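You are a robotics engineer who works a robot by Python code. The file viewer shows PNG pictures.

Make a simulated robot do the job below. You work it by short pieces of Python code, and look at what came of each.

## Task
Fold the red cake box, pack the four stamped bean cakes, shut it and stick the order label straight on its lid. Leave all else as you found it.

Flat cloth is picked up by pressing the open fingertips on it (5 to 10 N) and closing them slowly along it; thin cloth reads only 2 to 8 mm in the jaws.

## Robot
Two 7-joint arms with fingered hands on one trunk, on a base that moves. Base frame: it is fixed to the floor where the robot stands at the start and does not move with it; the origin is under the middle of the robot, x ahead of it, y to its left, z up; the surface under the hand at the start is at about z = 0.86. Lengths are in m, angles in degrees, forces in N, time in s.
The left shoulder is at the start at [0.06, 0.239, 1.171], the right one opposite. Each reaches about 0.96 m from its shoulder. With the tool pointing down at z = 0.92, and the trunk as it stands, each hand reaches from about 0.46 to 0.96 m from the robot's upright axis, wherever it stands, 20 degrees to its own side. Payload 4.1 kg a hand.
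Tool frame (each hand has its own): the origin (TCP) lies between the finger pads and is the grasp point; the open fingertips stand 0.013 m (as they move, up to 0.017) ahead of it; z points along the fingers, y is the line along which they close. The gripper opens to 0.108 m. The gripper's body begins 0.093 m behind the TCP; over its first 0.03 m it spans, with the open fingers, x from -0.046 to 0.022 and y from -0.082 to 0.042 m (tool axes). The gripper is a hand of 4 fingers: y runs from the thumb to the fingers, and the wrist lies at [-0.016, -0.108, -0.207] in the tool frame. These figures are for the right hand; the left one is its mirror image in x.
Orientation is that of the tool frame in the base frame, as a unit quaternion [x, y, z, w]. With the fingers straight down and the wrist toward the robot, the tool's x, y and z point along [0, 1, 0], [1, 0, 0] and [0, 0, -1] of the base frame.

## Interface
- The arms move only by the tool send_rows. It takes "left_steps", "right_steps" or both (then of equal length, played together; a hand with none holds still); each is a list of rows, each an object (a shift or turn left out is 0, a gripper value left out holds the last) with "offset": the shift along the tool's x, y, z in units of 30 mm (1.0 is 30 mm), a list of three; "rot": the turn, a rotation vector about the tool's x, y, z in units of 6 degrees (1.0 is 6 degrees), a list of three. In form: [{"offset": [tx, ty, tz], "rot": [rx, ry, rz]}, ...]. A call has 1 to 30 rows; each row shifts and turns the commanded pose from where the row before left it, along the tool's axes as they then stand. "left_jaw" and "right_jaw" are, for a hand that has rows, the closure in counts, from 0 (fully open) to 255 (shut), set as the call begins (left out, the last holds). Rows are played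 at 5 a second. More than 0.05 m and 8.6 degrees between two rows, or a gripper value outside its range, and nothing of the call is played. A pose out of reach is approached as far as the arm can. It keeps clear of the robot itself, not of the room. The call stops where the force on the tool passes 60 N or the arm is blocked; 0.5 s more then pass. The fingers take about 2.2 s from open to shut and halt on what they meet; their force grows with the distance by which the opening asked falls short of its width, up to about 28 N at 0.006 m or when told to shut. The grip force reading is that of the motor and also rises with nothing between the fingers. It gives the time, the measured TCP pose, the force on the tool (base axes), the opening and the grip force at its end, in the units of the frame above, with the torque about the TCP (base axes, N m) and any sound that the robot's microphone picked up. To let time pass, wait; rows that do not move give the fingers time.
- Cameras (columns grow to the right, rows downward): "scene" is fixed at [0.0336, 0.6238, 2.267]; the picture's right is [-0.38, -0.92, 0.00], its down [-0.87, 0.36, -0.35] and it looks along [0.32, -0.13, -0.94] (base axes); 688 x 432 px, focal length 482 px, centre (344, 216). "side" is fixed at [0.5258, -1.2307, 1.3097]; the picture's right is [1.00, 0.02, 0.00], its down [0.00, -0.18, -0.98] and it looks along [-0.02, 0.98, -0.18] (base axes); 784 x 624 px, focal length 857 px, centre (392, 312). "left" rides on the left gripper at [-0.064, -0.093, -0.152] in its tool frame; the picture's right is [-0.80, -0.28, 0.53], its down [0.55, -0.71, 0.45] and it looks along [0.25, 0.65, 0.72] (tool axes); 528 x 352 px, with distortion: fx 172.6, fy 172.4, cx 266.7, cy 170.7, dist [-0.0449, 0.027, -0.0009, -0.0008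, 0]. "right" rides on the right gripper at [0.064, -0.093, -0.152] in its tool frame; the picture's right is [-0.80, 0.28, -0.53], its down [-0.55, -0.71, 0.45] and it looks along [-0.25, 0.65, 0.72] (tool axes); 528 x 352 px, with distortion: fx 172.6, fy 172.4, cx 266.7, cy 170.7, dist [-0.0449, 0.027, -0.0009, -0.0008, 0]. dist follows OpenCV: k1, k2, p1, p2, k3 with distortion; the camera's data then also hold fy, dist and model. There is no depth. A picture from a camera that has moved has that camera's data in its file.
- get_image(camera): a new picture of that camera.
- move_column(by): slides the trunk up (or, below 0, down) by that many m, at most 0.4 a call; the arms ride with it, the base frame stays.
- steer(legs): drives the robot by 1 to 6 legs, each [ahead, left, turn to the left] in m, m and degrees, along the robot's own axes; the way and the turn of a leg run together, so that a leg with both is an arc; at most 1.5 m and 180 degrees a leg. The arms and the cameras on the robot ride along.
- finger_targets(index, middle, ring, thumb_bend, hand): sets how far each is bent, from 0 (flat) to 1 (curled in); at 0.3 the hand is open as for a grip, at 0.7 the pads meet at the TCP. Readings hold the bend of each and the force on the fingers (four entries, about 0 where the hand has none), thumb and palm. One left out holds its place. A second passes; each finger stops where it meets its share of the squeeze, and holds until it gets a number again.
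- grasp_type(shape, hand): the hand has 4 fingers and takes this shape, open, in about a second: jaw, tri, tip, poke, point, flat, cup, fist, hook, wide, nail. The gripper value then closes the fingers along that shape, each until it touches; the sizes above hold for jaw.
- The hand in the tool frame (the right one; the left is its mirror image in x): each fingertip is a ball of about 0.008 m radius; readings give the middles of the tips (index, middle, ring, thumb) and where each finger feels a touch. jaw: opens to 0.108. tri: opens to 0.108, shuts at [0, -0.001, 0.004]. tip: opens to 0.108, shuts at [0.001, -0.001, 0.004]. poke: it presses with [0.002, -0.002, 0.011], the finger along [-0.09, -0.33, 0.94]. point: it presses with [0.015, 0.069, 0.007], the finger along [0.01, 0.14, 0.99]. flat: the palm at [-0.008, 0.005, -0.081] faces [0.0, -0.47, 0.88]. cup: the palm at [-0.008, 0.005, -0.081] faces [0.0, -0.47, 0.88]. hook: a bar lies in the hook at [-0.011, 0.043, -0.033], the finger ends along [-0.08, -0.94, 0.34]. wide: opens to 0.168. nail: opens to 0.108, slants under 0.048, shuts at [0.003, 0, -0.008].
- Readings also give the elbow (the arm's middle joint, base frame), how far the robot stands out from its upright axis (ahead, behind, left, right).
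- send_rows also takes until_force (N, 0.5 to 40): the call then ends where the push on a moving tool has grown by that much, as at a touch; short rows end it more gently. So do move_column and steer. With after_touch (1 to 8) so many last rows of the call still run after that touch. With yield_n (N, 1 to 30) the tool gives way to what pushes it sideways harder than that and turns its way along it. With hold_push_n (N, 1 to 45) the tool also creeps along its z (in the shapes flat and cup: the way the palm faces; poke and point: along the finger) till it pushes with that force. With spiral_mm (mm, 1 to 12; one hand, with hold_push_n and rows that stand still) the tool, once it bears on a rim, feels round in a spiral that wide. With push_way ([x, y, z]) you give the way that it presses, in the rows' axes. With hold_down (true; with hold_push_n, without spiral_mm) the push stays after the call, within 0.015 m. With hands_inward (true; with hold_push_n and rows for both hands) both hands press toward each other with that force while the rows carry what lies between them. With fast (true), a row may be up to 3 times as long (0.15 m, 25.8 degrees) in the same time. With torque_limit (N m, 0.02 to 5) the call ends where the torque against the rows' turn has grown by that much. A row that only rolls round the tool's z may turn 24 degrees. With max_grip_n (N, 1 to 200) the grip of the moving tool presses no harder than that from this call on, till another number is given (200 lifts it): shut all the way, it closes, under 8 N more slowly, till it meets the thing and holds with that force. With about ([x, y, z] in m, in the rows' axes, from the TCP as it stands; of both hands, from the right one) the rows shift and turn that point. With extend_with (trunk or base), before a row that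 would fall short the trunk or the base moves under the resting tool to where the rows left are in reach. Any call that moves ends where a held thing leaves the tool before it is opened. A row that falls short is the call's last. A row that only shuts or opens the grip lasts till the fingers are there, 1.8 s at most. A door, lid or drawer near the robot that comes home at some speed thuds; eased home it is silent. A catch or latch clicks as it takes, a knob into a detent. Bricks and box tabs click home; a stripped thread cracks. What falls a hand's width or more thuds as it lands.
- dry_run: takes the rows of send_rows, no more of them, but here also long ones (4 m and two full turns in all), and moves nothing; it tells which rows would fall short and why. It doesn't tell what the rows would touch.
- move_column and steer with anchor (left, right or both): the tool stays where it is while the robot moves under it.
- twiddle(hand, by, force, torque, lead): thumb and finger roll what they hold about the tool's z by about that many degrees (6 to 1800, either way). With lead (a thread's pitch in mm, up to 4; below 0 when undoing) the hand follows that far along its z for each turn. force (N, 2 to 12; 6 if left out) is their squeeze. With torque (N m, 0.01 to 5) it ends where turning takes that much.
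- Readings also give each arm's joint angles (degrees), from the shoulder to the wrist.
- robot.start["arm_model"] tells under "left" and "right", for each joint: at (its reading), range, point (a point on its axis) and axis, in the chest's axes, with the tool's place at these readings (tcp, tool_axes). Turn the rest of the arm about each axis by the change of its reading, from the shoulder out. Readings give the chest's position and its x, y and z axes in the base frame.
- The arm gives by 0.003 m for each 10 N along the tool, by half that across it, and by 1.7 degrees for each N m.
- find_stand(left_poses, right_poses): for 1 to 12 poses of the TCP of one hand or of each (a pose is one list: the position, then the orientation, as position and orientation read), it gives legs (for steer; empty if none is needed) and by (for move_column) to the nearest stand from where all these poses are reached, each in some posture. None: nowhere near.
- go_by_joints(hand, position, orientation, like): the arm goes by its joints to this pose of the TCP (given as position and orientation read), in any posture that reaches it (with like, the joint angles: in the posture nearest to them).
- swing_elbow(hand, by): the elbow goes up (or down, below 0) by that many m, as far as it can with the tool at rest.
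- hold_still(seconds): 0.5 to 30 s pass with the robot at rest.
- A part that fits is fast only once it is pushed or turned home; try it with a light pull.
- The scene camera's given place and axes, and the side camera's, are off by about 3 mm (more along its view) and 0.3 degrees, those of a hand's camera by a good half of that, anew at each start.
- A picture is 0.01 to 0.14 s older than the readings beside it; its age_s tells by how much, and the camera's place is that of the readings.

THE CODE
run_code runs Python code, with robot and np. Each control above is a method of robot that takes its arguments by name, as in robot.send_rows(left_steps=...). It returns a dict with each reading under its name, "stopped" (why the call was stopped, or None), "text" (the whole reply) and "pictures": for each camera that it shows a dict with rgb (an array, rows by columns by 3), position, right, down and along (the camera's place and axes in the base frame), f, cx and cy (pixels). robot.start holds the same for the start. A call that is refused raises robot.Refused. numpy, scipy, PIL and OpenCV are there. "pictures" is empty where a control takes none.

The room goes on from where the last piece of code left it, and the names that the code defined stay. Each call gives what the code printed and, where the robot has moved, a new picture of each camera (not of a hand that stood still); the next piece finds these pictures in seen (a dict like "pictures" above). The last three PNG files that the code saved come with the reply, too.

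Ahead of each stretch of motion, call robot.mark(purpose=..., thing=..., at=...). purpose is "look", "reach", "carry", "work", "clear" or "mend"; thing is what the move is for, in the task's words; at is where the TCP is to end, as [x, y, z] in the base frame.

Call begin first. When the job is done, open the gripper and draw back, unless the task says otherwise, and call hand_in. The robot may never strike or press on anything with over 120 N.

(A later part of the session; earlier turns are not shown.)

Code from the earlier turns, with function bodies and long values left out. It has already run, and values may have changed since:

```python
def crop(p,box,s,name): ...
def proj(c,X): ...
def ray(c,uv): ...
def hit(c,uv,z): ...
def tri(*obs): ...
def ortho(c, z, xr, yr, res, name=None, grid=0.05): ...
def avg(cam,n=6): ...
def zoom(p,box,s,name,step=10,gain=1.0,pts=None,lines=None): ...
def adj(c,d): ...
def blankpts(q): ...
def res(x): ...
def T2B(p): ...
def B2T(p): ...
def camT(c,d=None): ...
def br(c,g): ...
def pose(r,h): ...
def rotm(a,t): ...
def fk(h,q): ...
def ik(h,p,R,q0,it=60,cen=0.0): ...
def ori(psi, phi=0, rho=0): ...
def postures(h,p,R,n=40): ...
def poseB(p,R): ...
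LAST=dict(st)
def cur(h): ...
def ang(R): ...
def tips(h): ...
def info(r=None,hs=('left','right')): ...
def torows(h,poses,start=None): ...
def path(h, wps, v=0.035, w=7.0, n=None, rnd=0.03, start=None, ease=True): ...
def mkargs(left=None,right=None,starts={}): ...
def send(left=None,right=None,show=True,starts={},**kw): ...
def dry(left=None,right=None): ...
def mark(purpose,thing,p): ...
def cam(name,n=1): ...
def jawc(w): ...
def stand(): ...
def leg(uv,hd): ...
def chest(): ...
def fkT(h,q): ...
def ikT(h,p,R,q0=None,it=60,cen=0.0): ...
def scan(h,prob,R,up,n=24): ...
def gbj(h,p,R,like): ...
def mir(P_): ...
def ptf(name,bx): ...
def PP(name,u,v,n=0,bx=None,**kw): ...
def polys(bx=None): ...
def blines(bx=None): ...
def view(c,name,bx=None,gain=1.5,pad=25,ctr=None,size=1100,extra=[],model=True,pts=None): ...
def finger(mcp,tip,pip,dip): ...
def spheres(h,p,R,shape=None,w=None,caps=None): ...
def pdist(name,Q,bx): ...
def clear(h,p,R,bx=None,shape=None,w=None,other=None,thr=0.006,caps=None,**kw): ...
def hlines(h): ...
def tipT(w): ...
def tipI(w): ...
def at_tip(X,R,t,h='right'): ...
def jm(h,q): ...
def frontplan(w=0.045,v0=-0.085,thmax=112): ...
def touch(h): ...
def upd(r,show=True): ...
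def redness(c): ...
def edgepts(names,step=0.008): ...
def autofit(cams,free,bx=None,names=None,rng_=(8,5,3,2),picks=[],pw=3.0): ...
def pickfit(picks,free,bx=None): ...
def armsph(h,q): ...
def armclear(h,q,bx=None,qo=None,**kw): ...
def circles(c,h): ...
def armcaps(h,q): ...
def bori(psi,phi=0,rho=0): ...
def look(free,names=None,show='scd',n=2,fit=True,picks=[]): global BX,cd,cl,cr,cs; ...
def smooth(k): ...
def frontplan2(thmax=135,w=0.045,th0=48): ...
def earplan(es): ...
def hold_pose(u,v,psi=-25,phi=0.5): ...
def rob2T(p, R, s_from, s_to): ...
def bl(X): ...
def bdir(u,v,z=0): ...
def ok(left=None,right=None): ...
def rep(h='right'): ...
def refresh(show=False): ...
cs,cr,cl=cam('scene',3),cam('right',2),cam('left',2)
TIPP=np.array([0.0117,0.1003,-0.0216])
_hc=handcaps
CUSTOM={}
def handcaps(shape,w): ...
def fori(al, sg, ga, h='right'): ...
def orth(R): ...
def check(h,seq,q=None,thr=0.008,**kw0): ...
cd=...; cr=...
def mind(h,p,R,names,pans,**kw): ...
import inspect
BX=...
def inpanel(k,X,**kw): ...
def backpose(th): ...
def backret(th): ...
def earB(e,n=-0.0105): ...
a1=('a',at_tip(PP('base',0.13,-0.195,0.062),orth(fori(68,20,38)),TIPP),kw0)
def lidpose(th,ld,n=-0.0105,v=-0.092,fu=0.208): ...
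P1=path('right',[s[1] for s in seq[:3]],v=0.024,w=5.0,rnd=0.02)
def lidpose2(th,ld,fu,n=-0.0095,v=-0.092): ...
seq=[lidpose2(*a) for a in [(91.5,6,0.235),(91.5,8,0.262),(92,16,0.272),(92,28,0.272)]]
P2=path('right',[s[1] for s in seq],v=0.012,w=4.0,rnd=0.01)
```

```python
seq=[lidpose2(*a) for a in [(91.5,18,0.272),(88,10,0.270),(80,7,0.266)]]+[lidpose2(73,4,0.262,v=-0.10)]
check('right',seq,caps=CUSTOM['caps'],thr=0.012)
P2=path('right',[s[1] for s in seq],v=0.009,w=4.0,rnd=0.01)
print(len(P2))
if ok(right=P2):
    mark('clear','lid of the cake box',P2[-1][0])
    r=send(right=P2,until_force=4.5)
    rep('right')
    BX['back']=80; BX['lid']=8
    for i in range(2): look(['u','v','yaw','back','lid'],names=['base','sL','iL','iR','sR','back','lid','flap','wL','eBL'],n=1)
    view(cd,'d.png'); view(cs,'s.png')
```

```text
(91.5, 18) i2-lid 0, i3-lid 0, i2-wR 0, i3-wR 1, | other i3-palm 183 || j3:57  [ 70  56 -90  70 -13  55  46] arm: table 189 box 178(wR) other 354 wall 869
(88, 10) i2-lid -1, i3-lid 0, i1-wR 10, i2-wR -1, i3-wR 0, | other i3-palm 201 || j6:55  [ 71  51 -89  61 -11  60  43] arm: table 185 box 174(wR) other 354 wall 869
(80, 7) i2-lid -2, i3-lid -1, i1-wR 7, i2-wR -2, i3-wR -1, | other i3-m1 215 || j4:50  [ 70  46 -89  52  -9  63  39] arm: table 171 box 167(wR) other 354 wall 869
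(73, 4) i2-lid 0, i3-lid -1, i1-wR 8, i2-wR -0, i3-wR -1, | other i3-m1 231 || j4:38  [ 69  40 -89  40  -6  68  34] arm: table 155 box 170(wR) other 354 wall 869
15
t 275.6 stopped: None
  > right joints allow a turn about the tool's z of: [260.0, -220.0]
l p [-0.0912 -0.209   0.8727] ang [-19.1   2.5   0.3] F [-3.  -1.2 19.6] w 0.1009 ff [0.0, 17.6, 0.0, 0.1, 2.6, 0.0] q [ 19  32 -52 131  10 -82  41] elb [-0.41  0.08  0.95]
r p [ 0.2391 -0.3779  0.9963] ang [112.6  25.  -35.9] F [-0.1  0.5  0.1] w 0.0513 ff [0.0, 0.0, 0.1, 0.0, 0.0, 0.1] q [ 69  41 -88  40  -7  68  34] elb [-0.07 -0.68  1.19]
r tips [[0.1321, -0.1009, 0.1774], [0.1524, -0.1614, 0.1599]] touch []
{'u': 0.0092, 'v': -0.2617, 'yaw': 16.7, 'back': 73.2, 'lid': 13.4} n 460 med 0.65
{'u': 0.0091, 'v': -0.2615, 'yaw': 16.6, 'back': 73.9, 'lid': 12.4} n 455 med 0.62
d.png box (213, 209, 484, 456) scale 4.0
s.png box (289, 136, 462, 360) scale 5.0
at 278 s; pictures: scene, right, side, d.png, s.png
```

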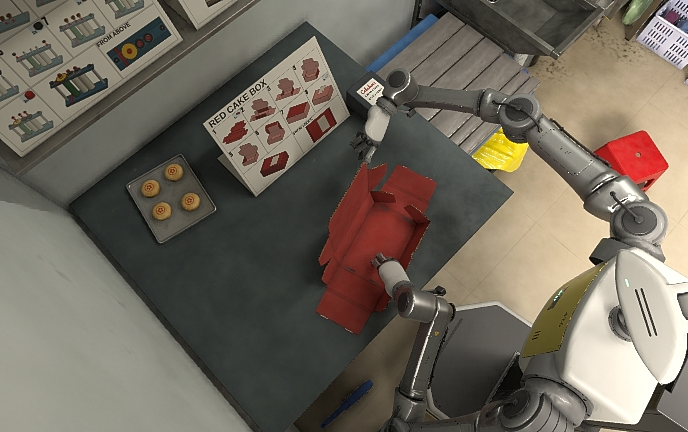

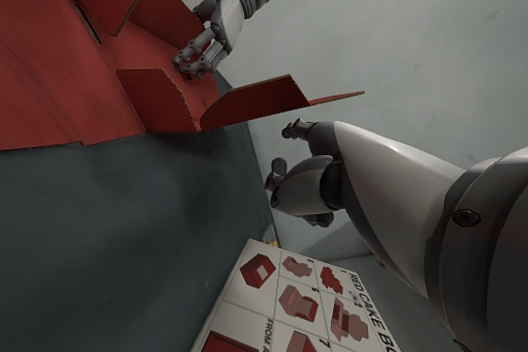

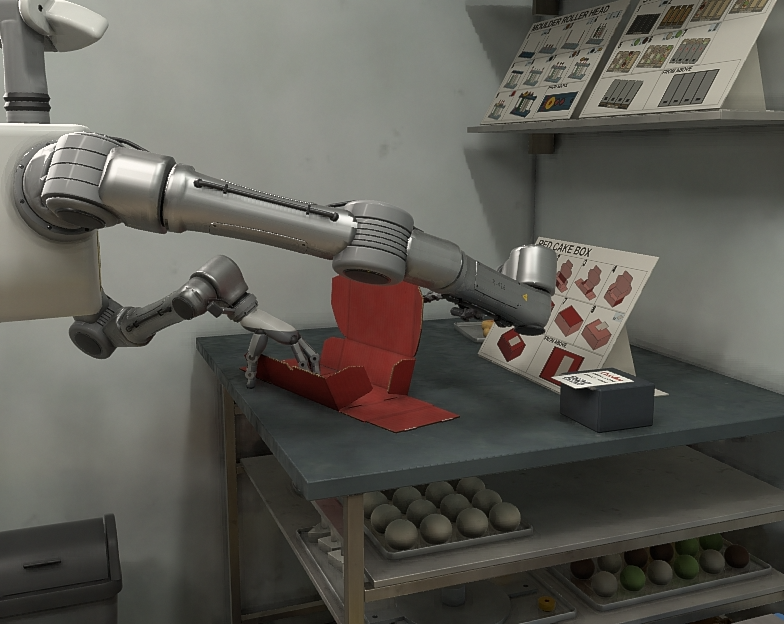

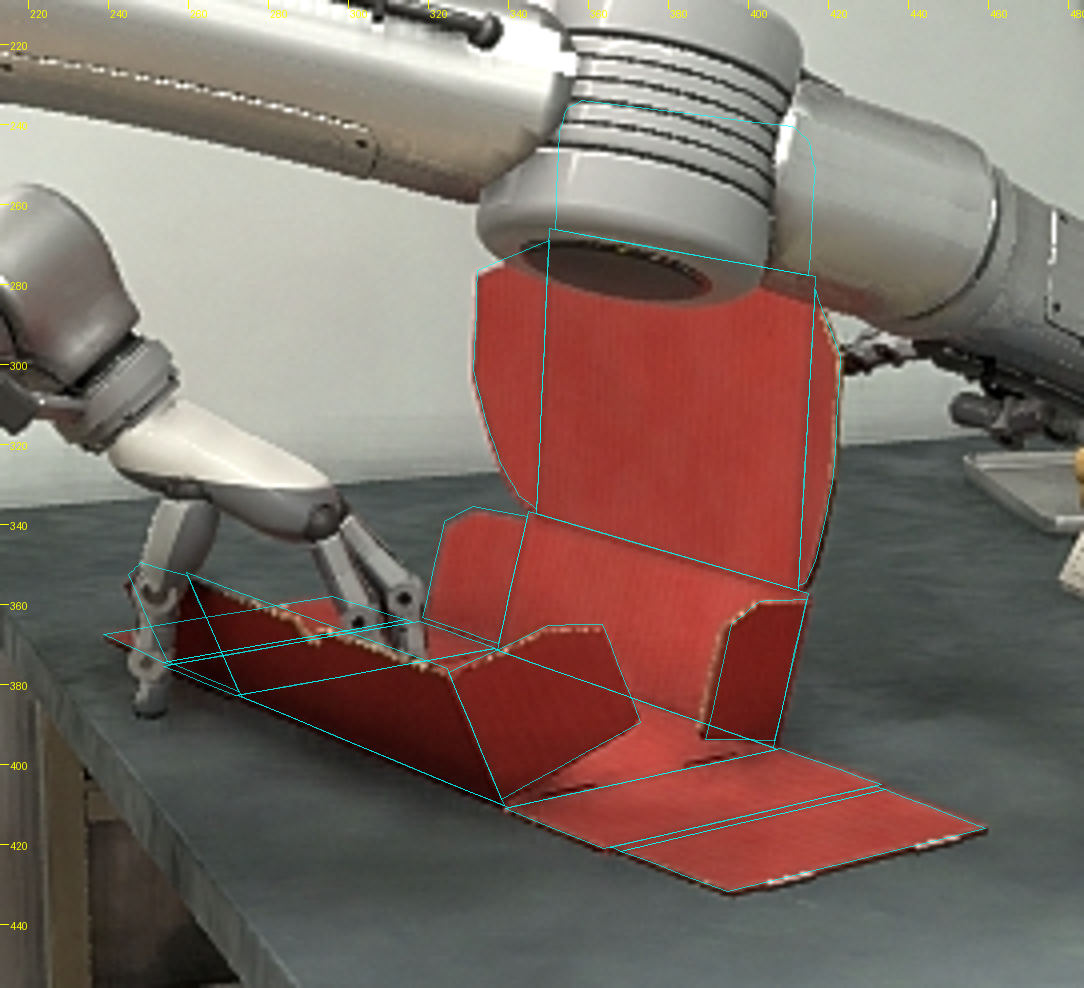

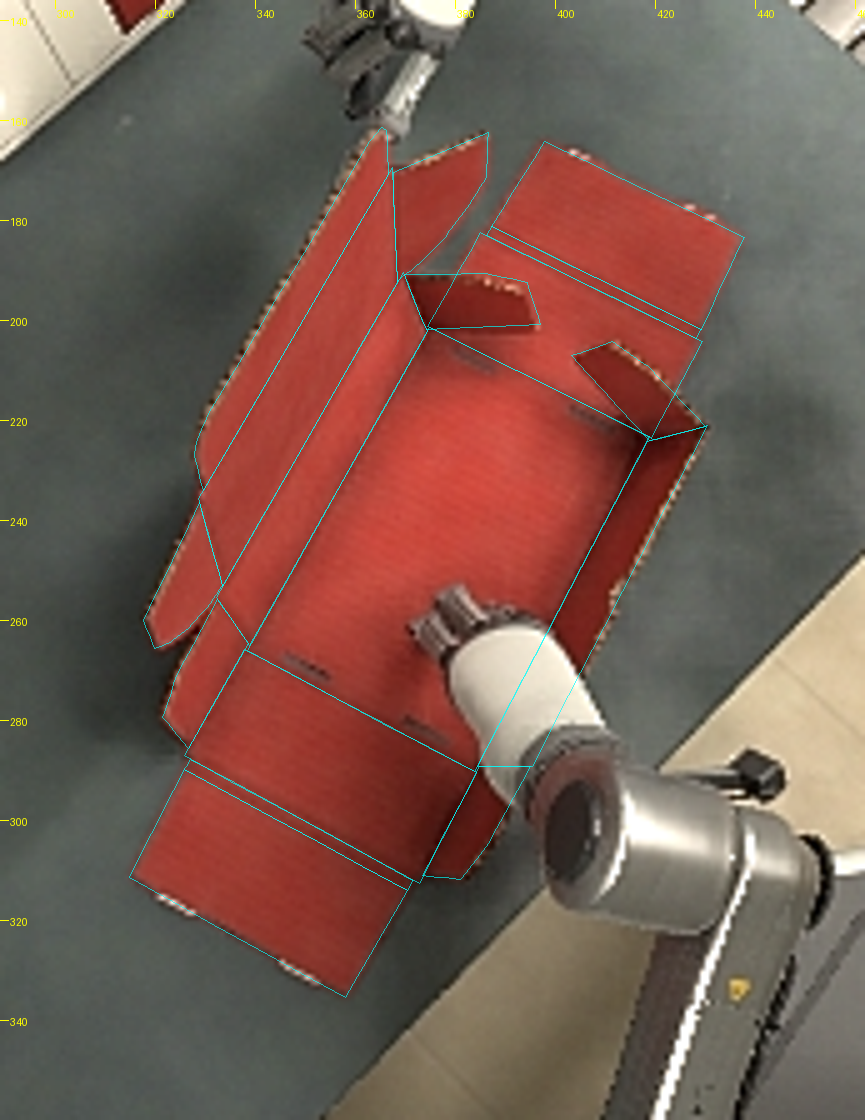

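```python
import linecache
BX['back']=73.5; BX['lid']=12.5; BX['eBR']=68
ks=[k for k in linecache.cache if k.startswith('code')]
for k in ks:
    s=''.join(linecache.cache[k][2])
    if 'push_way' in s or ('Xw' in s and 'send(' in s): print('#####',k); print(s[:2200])
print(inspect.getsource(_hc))
```

```text
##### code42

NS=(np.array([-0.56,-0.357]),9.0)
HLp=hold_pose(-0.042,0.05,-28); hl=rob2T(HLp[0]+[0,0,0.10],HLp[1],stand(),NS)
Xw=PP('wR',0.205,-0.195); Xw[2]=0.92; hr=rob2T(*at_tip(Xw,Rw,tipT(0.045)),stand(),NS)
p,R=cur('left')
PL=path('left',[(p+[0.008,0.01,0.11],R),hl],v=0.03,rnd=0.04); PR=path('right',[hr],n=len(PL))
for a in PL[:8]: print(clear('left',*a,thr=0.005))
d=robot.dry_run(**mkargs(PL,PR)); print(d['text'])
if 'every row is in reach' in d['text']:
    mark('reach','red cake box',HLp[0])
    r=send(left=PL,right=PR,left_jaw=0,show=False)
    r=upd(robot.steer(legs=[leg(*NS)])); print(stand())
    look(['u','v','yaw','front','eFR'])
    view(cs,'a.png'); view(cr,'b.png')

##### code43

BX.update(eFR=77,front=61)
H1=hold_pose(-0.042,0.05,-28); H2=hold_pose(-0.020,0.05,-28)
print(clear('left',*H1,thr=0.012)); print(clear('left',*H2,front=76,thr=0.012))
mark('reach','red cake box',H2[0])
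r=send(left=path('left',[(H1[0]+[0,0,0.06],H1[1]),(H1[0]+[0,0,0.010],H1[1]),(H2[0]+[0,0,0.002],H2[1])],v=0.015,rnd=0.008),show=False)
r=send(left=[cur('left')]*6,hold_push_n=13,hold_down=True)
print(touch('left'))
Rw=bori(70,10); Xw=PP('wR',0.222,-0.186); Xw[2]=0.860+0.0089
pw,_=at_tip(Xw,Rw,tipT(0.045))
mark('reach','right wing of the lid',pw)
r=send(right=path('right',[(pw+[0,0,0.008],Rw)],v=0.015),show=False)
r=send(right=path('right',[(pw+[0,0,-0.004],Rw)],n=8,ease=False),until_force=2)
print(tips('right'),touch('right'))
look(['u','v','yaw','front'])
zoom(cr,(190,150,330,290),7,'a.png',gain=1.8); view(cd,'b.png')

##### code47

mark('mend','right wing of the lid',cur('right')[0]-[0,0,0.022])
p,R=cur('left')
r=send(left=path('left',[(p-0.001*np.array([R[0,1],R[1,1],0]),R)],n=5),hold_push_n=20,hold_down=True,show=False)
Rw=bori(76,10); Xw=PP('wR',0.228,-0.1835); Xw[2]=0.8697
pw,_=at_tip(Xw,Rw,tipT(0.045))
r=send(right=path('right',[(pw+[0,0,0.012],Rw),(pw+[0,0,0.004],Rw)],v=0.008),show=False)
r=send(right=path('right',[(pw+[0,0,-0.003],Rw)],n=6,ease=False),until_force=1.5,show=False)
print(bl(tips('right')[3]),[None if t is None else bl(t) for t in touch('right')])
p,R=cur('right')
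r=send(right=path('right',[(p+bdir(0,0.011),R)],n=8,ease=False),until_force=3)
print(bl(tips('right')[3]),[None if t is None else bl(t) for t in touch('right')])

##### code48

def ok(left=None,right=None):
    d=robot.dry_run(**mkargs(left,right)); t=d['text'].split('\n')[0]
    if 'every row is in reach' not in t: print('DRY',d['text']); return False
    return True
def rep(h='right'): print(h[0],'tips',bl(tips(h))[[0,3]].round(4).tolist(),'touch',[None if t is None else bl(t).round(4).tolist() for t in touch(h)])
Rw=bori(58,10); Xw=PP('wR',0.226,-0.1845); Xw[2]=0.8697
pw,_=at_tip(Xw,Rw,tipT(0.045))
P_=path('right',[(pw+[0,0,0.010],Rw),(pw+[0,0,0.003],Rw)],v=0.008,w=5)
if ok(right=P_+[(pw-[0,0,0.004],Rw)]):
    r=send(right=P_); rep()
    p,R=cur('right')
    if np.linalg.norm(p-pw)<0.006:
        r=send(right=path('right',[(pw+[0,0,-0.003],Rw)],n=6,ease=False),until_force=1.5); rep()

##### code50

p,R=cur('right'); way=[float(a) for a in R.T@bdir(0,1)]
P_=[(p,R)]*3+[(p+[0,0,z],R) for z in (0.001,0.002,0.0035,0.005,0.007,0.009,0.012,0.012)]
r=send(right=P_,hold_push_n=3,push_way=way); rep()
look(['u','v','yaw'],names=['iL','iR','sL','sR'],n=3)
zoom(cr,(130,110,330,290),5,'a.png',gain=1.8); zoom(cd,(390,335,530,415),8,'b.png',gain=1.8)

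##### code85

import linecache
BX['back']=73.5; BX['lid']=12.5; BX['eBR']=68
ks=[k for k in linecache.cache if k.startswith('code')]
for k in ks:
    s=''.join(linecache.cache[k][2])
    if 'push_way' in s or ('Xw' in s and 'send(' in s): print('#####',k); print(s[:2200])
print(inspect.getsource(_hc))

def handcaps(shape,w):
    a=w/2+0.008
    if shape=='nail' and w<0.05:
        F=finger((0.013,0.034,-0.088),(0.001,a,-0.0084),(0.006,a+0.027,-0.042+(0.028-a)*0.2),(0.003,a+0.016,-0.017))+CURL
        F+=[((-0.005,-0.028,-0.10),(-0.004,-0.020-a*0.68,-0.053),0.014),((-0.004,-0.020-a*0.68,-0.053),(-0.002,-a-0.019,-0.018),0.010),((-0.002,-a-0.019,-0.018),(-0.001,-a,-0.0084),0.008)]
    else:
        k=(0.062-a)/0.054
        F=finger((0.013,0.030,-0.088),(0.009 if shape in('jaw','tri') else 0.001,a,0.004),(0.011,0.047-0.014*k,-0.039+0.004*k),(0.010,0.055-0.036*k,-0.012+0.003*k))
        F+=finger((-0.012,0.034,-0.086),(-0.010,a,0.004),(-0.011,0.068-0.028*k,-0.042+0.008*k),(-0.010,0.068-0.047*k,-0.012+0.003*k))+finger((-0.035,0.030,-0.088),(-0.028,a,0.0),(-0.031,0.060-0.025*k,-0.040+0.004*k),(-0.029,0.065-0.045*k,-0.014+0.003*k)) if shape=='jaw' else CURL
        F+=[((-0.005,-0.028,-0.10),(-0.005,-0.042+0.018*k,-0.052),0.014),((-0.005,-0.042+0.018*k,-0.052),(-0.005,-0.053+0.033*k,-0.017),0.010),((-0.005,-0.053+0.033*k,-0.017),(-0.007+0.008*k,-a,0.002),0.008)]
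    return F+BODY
at 278 s; pictures: none, as the robot has not moved
```

```python
Rw=bori(62,10); Xw=PP('iR',-0.004,-0.2828); Xw[2]=0.8697
pw,_=at_tip(Xw,Rw,tipT(0.045))
p,R=cur('right')
mid=at_tip(PP('base',0.125,-0.215,0.15),orth(fori(72,24,26)),TIPP)
W=[mid,(pw+[0,0,0.045],Rw)]
P_=path('right',W,v=0.03,w=6,rnd=0.04)
q=LAST['right_joint angles']
for pr in P_:
    q,e,_=ikT('right',*pr,q,it=30); print(bl(pr[0]).round(3),clear('right',*pr,caps=CUSTOM['caps'],thr=0.02),jm('right',q),round(e,4),armclear('right',q))
print(ok(right=P_+[(pw,Rw)][:0]), clear('right',pw,Rw,shape='nail',w=0.045,thr=0.015))
q,e,_=ikT('right',pw,Rw,q); print(q.round(0),e)
```

```text
[ 0.183 -0.19   0.132] i3-lid 18, i3-wR 18, | other i3-m1 236 j4:38 0.0 arm: table 154 box 184(wR) other 354 wall 869
[ 0.175 -0.216  0.127] | other i3-m1 247 j4:42 0.0 arm: table 156 box 200(wR) other 354 wall 869
[ 0.166 -0.242  0.122] | other i3-m1 260 j4:45 0.0 arm: table 159 box 217(wR) other 354 wall 869
[ 0.158 -0.268  0.117] | other i3-m1 275 j4:47 0.0 arm: table 161 box 234(wR) other 354 wall 869
[ 0.147 -0.289  0.111] | other i3-m1 286 j4:50 0.0 arm: table 163 box 246(wR) other 354 wall 869
[ 0.132 -0.298  0.103] | other i3-m1 286 j4:55 0.0 arm: table 163 box 248(wR) other 355 wall 869
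[ 0.111 -0.294  0.094] | other i3-m1 275 j3:55 0.0 arm: table 159 box 240(wR) other 355 wall 869
[ 0.089 -0.286  0.084] | other i3-m1 259 j3:53 0.0 arm: table 155 box 229(wR) other 355 wall 869
[ 0.066 -0.277  0.075] i3-wR 18, | other i3-m1 244 j3:51 0.0 arm: table 151 box 219(wR) other 355 wall 869
[ 0.044 -0.268  0.065] i3-wR 18, | other i3-m1 229 j3:49 0.0 arm: table 147 box 210(iR) other 354 wall 869
[ 0.021 -0.259  0.055] | other i3-m1 216 j3:46 0.0 arm: table 142 box 200(iR) other 354 wall 869
[ 0.01  -0.255  0.05 ] | other i3-m1 210 j3:44 0.0 arm: table 140 box 195(iR) other 354 wall 869
True i3-iR 9, t3-iR 6, t3-table 2, | other i1-i3 241
[  63.   65. -101.   85.  -15.   27.   80.] 2.9480064027367826e-07
at 280 s; pictures: scene, side
```

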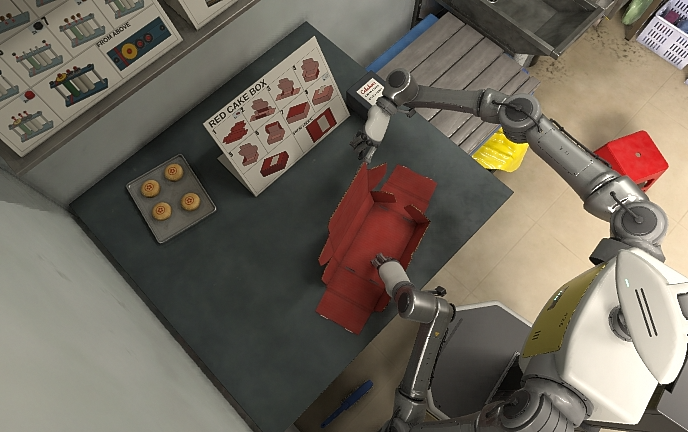

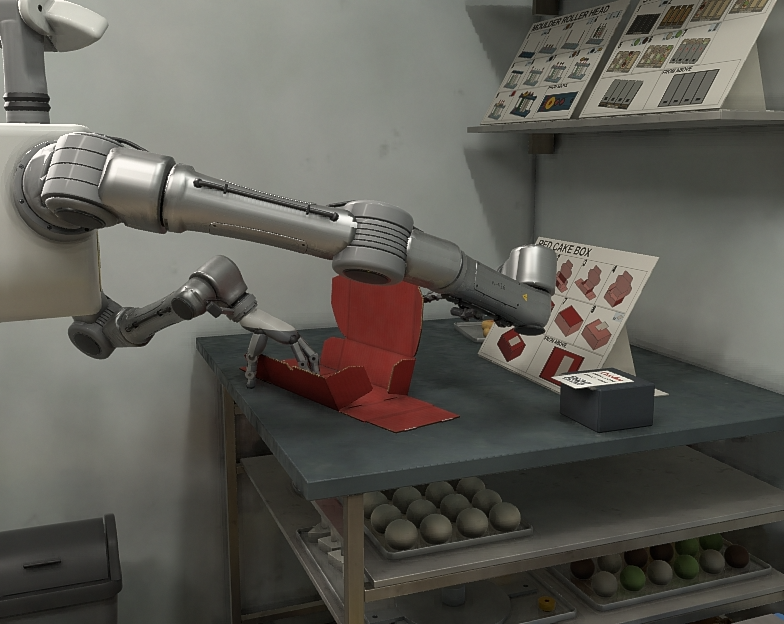

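```python
mark('reach','right side wall of the cake box',pw)
r=send(right=P_,show=False); print(r['stopped'])
r=upd(robot.grasp_type(shape='nail',hand='right'),False)
r=send(right=path('right',[(pw+[0,0,0.006],Rw)],n=8),right_jaw=jawc(0.045))
rep()
look(['u','v','yaw'],names=['base','sL','iL','iR','sR'],n=2)
view(cr,'r.png',pts=tips('right')); view(cd,'d.png',pts=tips('right')); rep()
```

```text
None
t 287.0 stopped: None
  > right joints allow a turn about the tool's z of: [170.0, -360.0]
l p [-0.0916 -0.2094  0.872 ] ang [-19.1   2.6   0.3] F [-3.7 -1.4 19.8] w 0.1012 ff [0.0, 16.9, 0.0, 0.0, 3.0, 0.1] q [ 19  32 -52 131  10 -82  41] elb [-0.41  0.08  0.95]
r p [ 0.0898 -0.5006  0.8746] ang [78.8 10.2  0.2] F [ 0.1 -0.6 -0.3] w 0.0358 ff [0.0, 0.0, 0.1, 0.1, 0.0, 0.0] q [  64   66 -101   86  -15   27   80] elb [-0.14 -0.83  1.24]
r tips [[0.0187, -0.2319, 0.0261], [-0.0024, -0.277, 0.0161]] touch []
{'u': 0.0102, 'v': -0.2607, 'yaw': 16.8} n 267 med 0.43
r.png box (147, 0, 512, 251) scale 3.0
d.png box (214, 209, 484, 456) scale 4.0
r tips [[0.0168, -0.2324, 0.0261], [-0.0044, -0.2774, 0.0161]] touch []
at 289 s; pictures: scene, right, side, r.png, d.png
```

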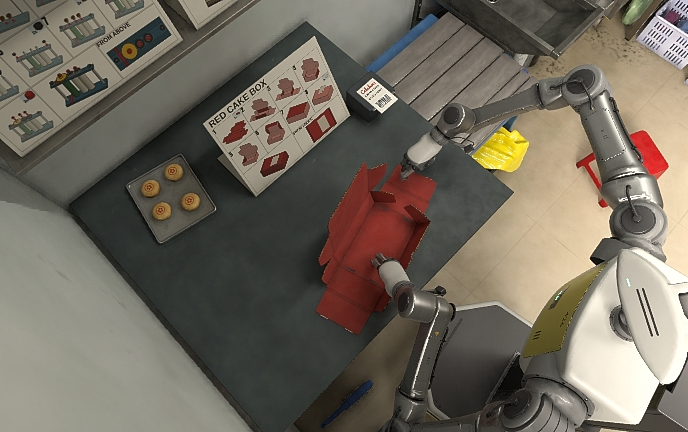

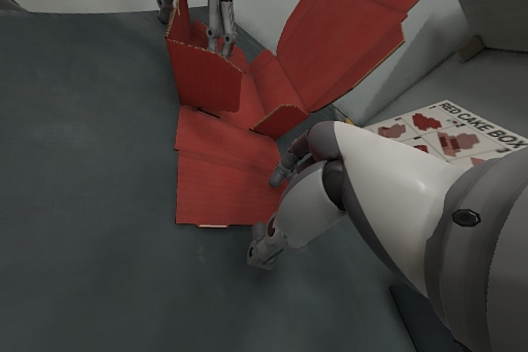

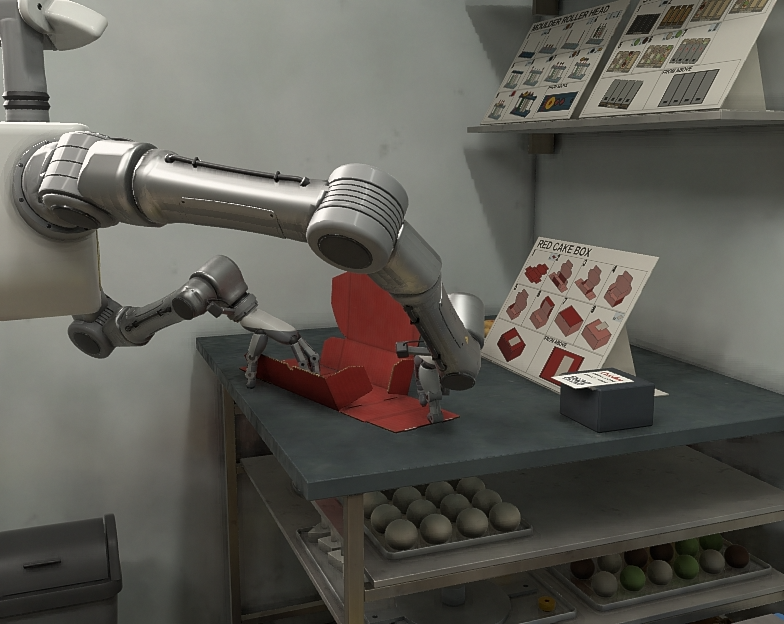

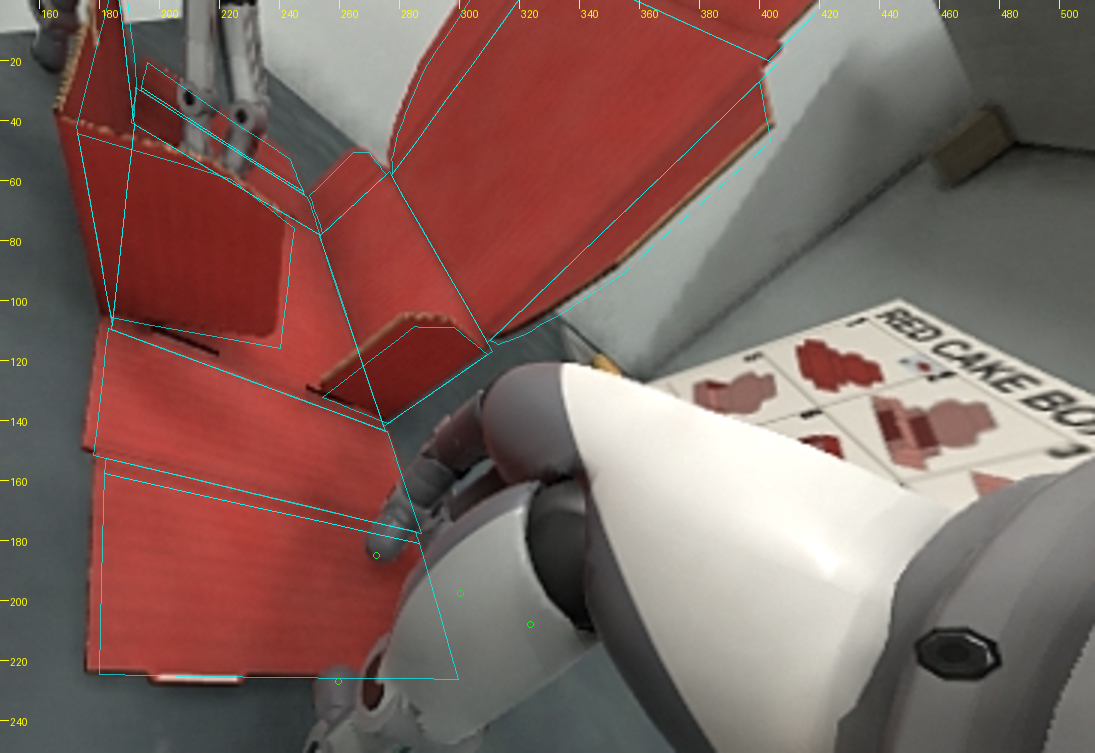

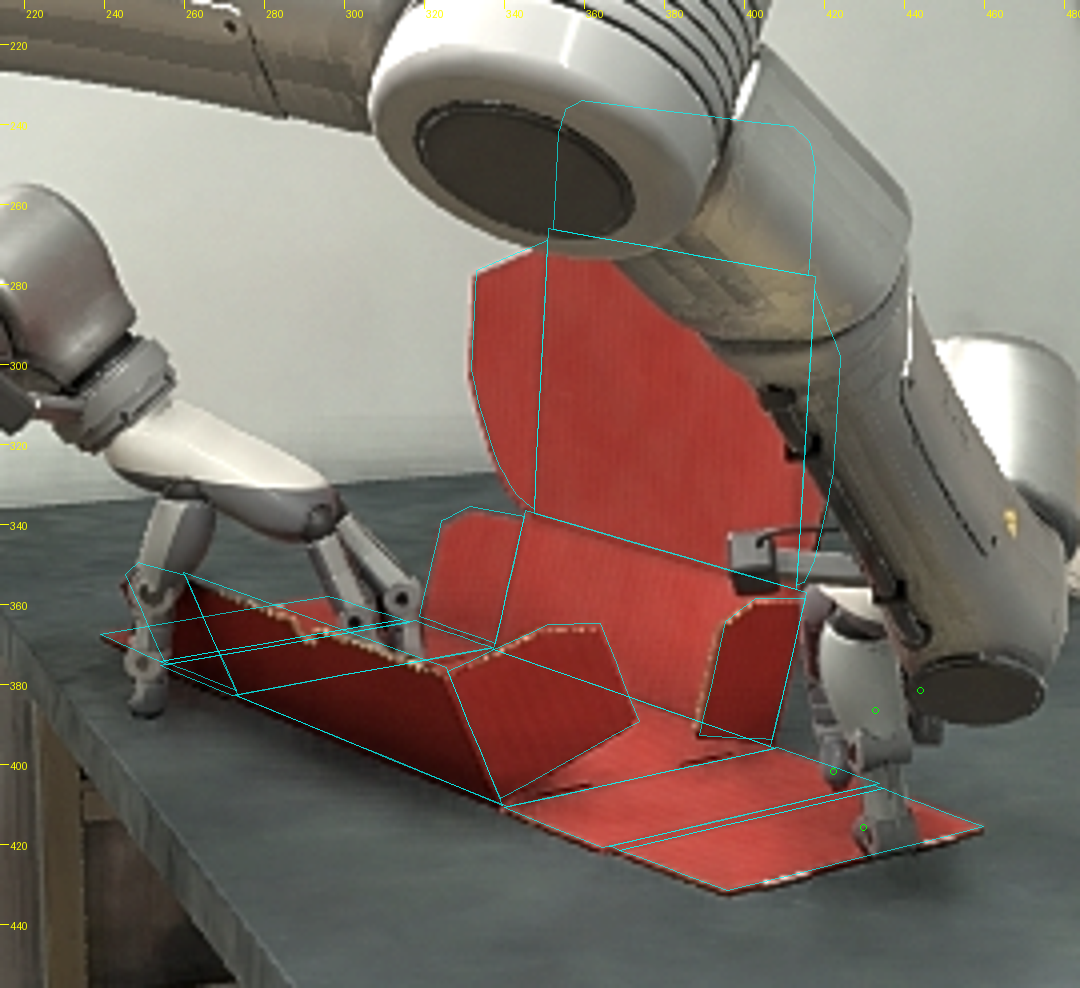

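```python
refresh(True); rep(); print(LAST['right_fingertips'],LAST['right_bend'])
```

```text
t 291.3 stopped: None
l p [-0.0916 -0.2094  0.8722] ang [-18.9   2.7   0.3] F [-4.6 -0.5 19.7] w 0.1016 ff [0.0, 17.8, 0.1, 0.0, 2.4, 0.1] q [ 19  32 -52 131  10 -82  41] elb [-0.41  0.08  0.95]
r p [ 0.0898 -0.5007  0.8748] ang [78.8 10.2  0.2] F [-0.1  0.9  0. ] w 0.0444 ff [0.0, 0.0, 0.1, 0.0, 0.0, 0.0] q [  64   66 -101   86  -15   27   80] elb [-0.14 -0.83  1.24]
r tips [[0.0207, -0.2274, 0.0243], [-0.0063, -0.2815, 0.0169]] touch []
[[-0.0001, 0.0303, -0.0059], [-0.0088, -0.0036, -0.0507], [-0.0273, -0.0084, -0.0603], [-0.0016, -0.0305, -0.0092]] [0.59, 0.93, 0.95, 0.29]
at 291 s; pictures: scene, side
```

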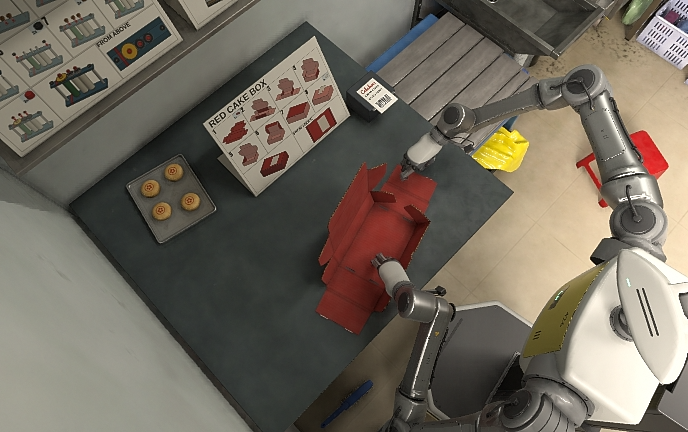

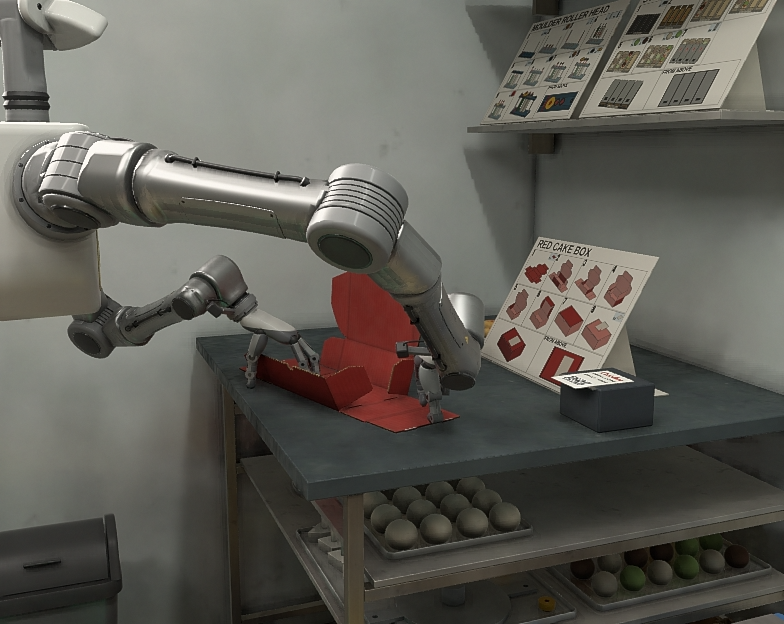

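```python
p,R=cur('right')
r=send(right=path('right',[(p+bdir(0,-0.001,-0.0105),R)],n=10,ease=False),until_force=1.5); rep()
p,R=cur('right'); tgt=p+bdir(0,0.008)
mark('work','right side wall of the cake box',tgt+[0,0,0.012])
r=send(right=[(p,R)]*3+path('right',[(tgt,R)],n=6,ease=False)+[(tgt,R)]*2,hold_push_n=3); rep()
cr,cd=cam('right',2),cam('side',2)
zoom(cr,(190,170,330,290),7,'a.png',gain=1.8); zoom(cd,(380,385,480,440),11,'b.png',gain=1.8)
```

```text
t 296.0 stopped: stopped in row 10 (right hand): the force on the tool changed by as much as was asked; the commanded pose now lies on the row's line, as far along as the tool got
  > right joints allow a turn about the tool's z of: [170.0, -360.0]
  > stopped in row 10 (right hand): the force on the tool changed by as much as was asked; the commanded pose now lies on the row's line, as far along as the tool got
l p [-0.0916 -0.2092  0.8722] ang [-18.7   2.8   0.2] F [-2.4 -0.3 20. ] w 0.1016 ff [0.0, 17.7, 0.2, 0.1, 2.4, 0.0] q [ 19  32 -52 131  10 -82  41] elb [-0.41  0.08  0.95]
r p [ 0.0917 -0.5024  0.8662] ang [78.8 10.2  0.2] F [0.2 0.8 1.1] w 0.0448 ff [0.0, 0.1, 0.1, 0.1, 0.8, 0.1] q [  63   65 -101   85  -15   27   79] elb [-0.14 -0.83  1.23]
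r tips [[0.022, -0.2296, 0.0157], [-0.0062, -0.2835, 0.008]] touch [None, None, None, [-0.0073, -0.2776, -0.0016]]
t 298.8 stopped: None
  > right joints allow a turn about the tool's z of: [180.0, -360.0]
l p [-0.0918 -0.2095  0.8724] ang [-19.    2.8   0.5] F [-4.1 -0.9 20.4] w 0.1016 ff [0.1, 18.6, 0.1, 0.0, 1.5, 0.1] q [ 19  32 -52 131  10 -81  41] elb [-0.41  0.08  0.95]
r p [ 0.0885 -0.4964  0.8658] ang [78.8 10.   0.2] F [-0.2 -1.2  1.4] w 0.0462 ff [0.1, 0.1, 0.1, 0.0, 2.7, 0.0] q [  64   65 -101   86  -15   26   80] elb [-0.14 -0.83  1.23]
r tips [[0.0206, -0.2229, 0.0153], [-0.0063, -0.278, 0.0075]] touch [None, None, None, [-0.0081, -0.2705, -0.0016]]
at 300 s; pictures: scene, right, side, a.png, b.png
```

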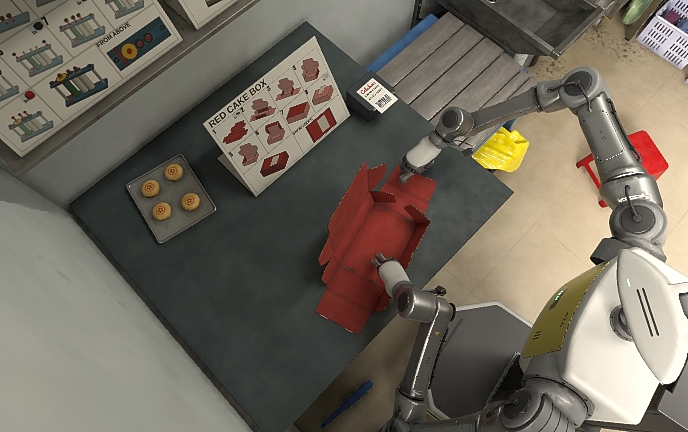

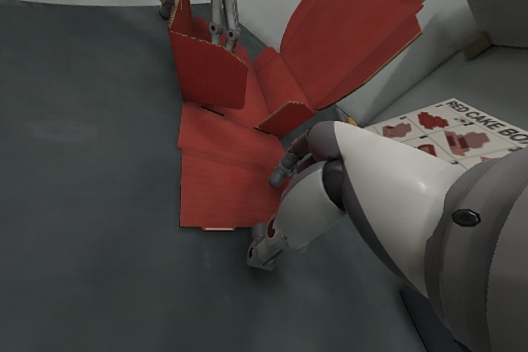

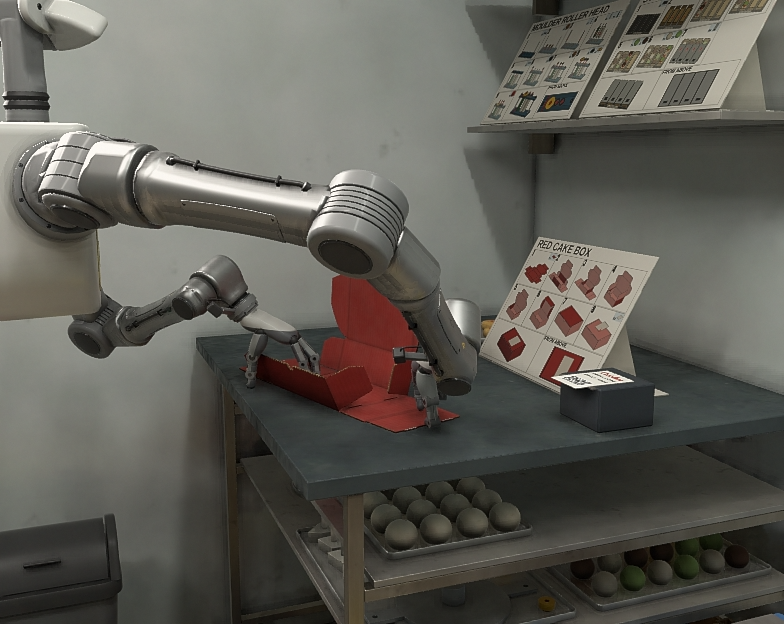

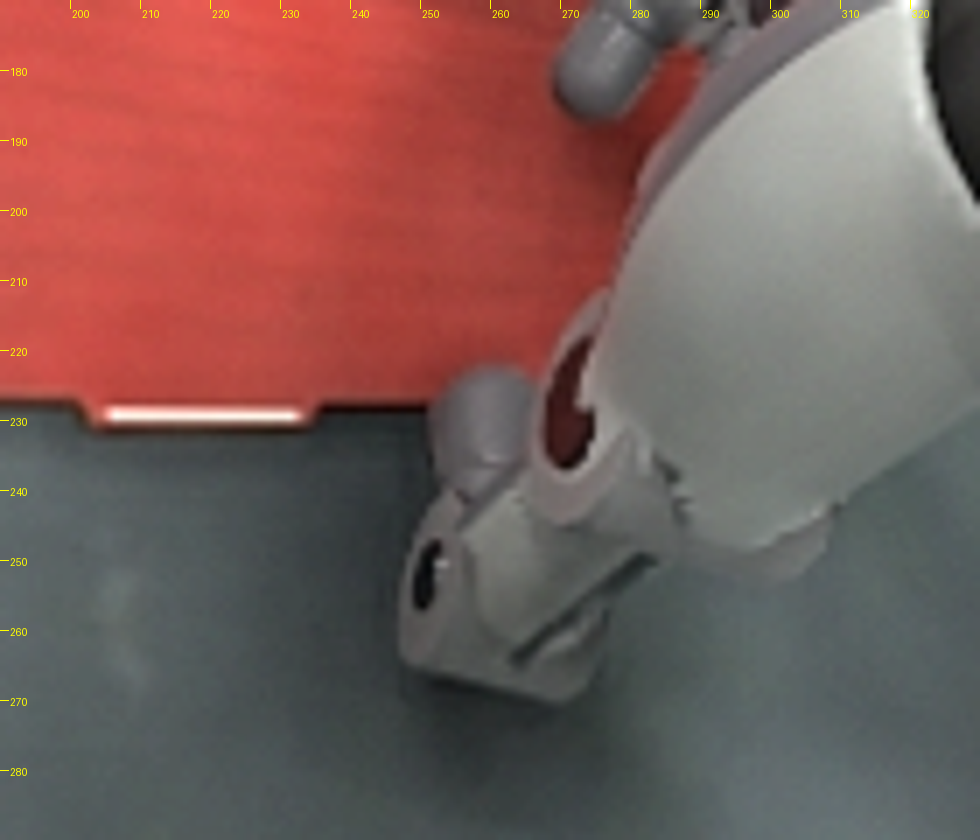

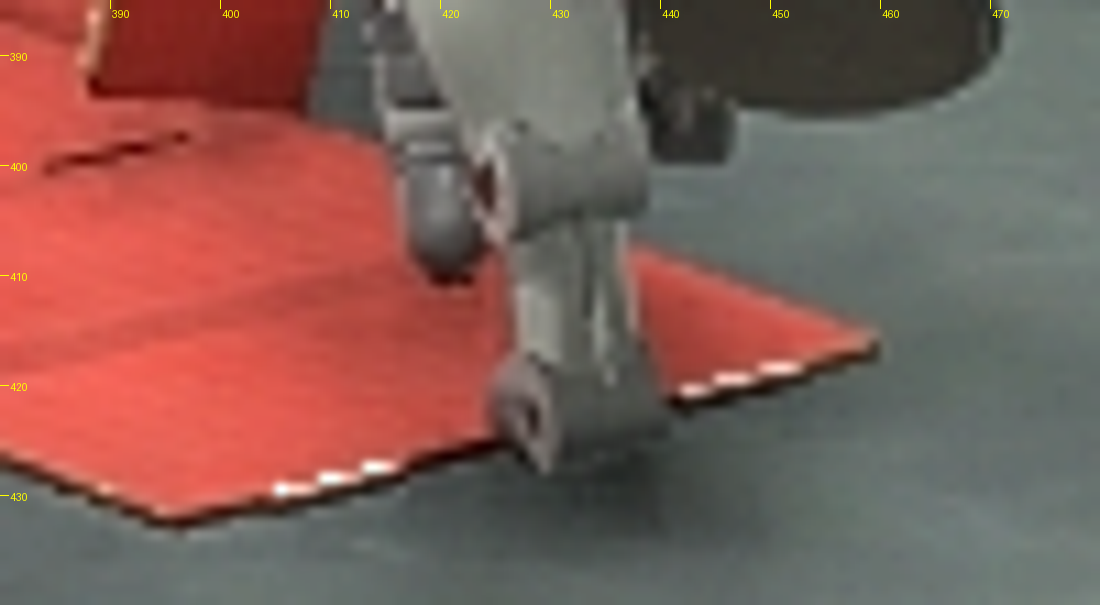

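```python
p,R=cur('right'); way=[float(a) for a in R.T@bdir(0,1)]
P_=[(p,R)]*4+[(p+[0,0,z],R) for z in (0.001,0.002,0.0035,0.005,0.007,0.009,0.012,0.015,0.015)]
r=send(right=P_,hold_push_n=3,push_way=way); rep()
look(['u','v','yaw'],names=['base','iL','sL','back','lid'],n=2)
zoom(cr,(150,110,350,290),5,'a.png',gain=1.8); zoom(cd,(340,365,480,440),8,'b.png',gain=1.8)
```

```text
t 304.8 stopped: None
  > right joints allow a turn about the tool's z of: [180.0, -360.0]
l p [-0.0915 -0.2094  0.8725] ang [-18.9   2.9   0.5] F [-2.8  0.8 20.2] w 0.1016 ff [0.0, 17.2, 0.0, 0.0, 3.5, 0.0] q [ 19  32 -52 131  10 -81  41] elb [-0.41  0.08  0.95]
r p [ 0.0891 -0.4957  0.8798] ang [79.  10.   0.1] F [ 1.  -3.8  0.4] w 0.0452 ff [0.0, 0.0, 0.1, 0.1, 3.7, 0.1] q [  65   66 -102   87  -15   26   81] elb [-0.14 -0.83  1.24]
r tips [[0.0213, -0.2224, 0.0293], [-0.0064, -0.2768, 0.0214]] touch [None, None, None, [-0.0071, -0.2699, 0.0142]]
{'u': 0.0084, 'v': -0.2608, 'yaw': 16.6} n 195 med 0.63
at 307 s; pictures: scene, right, side, a.png, b.png
```

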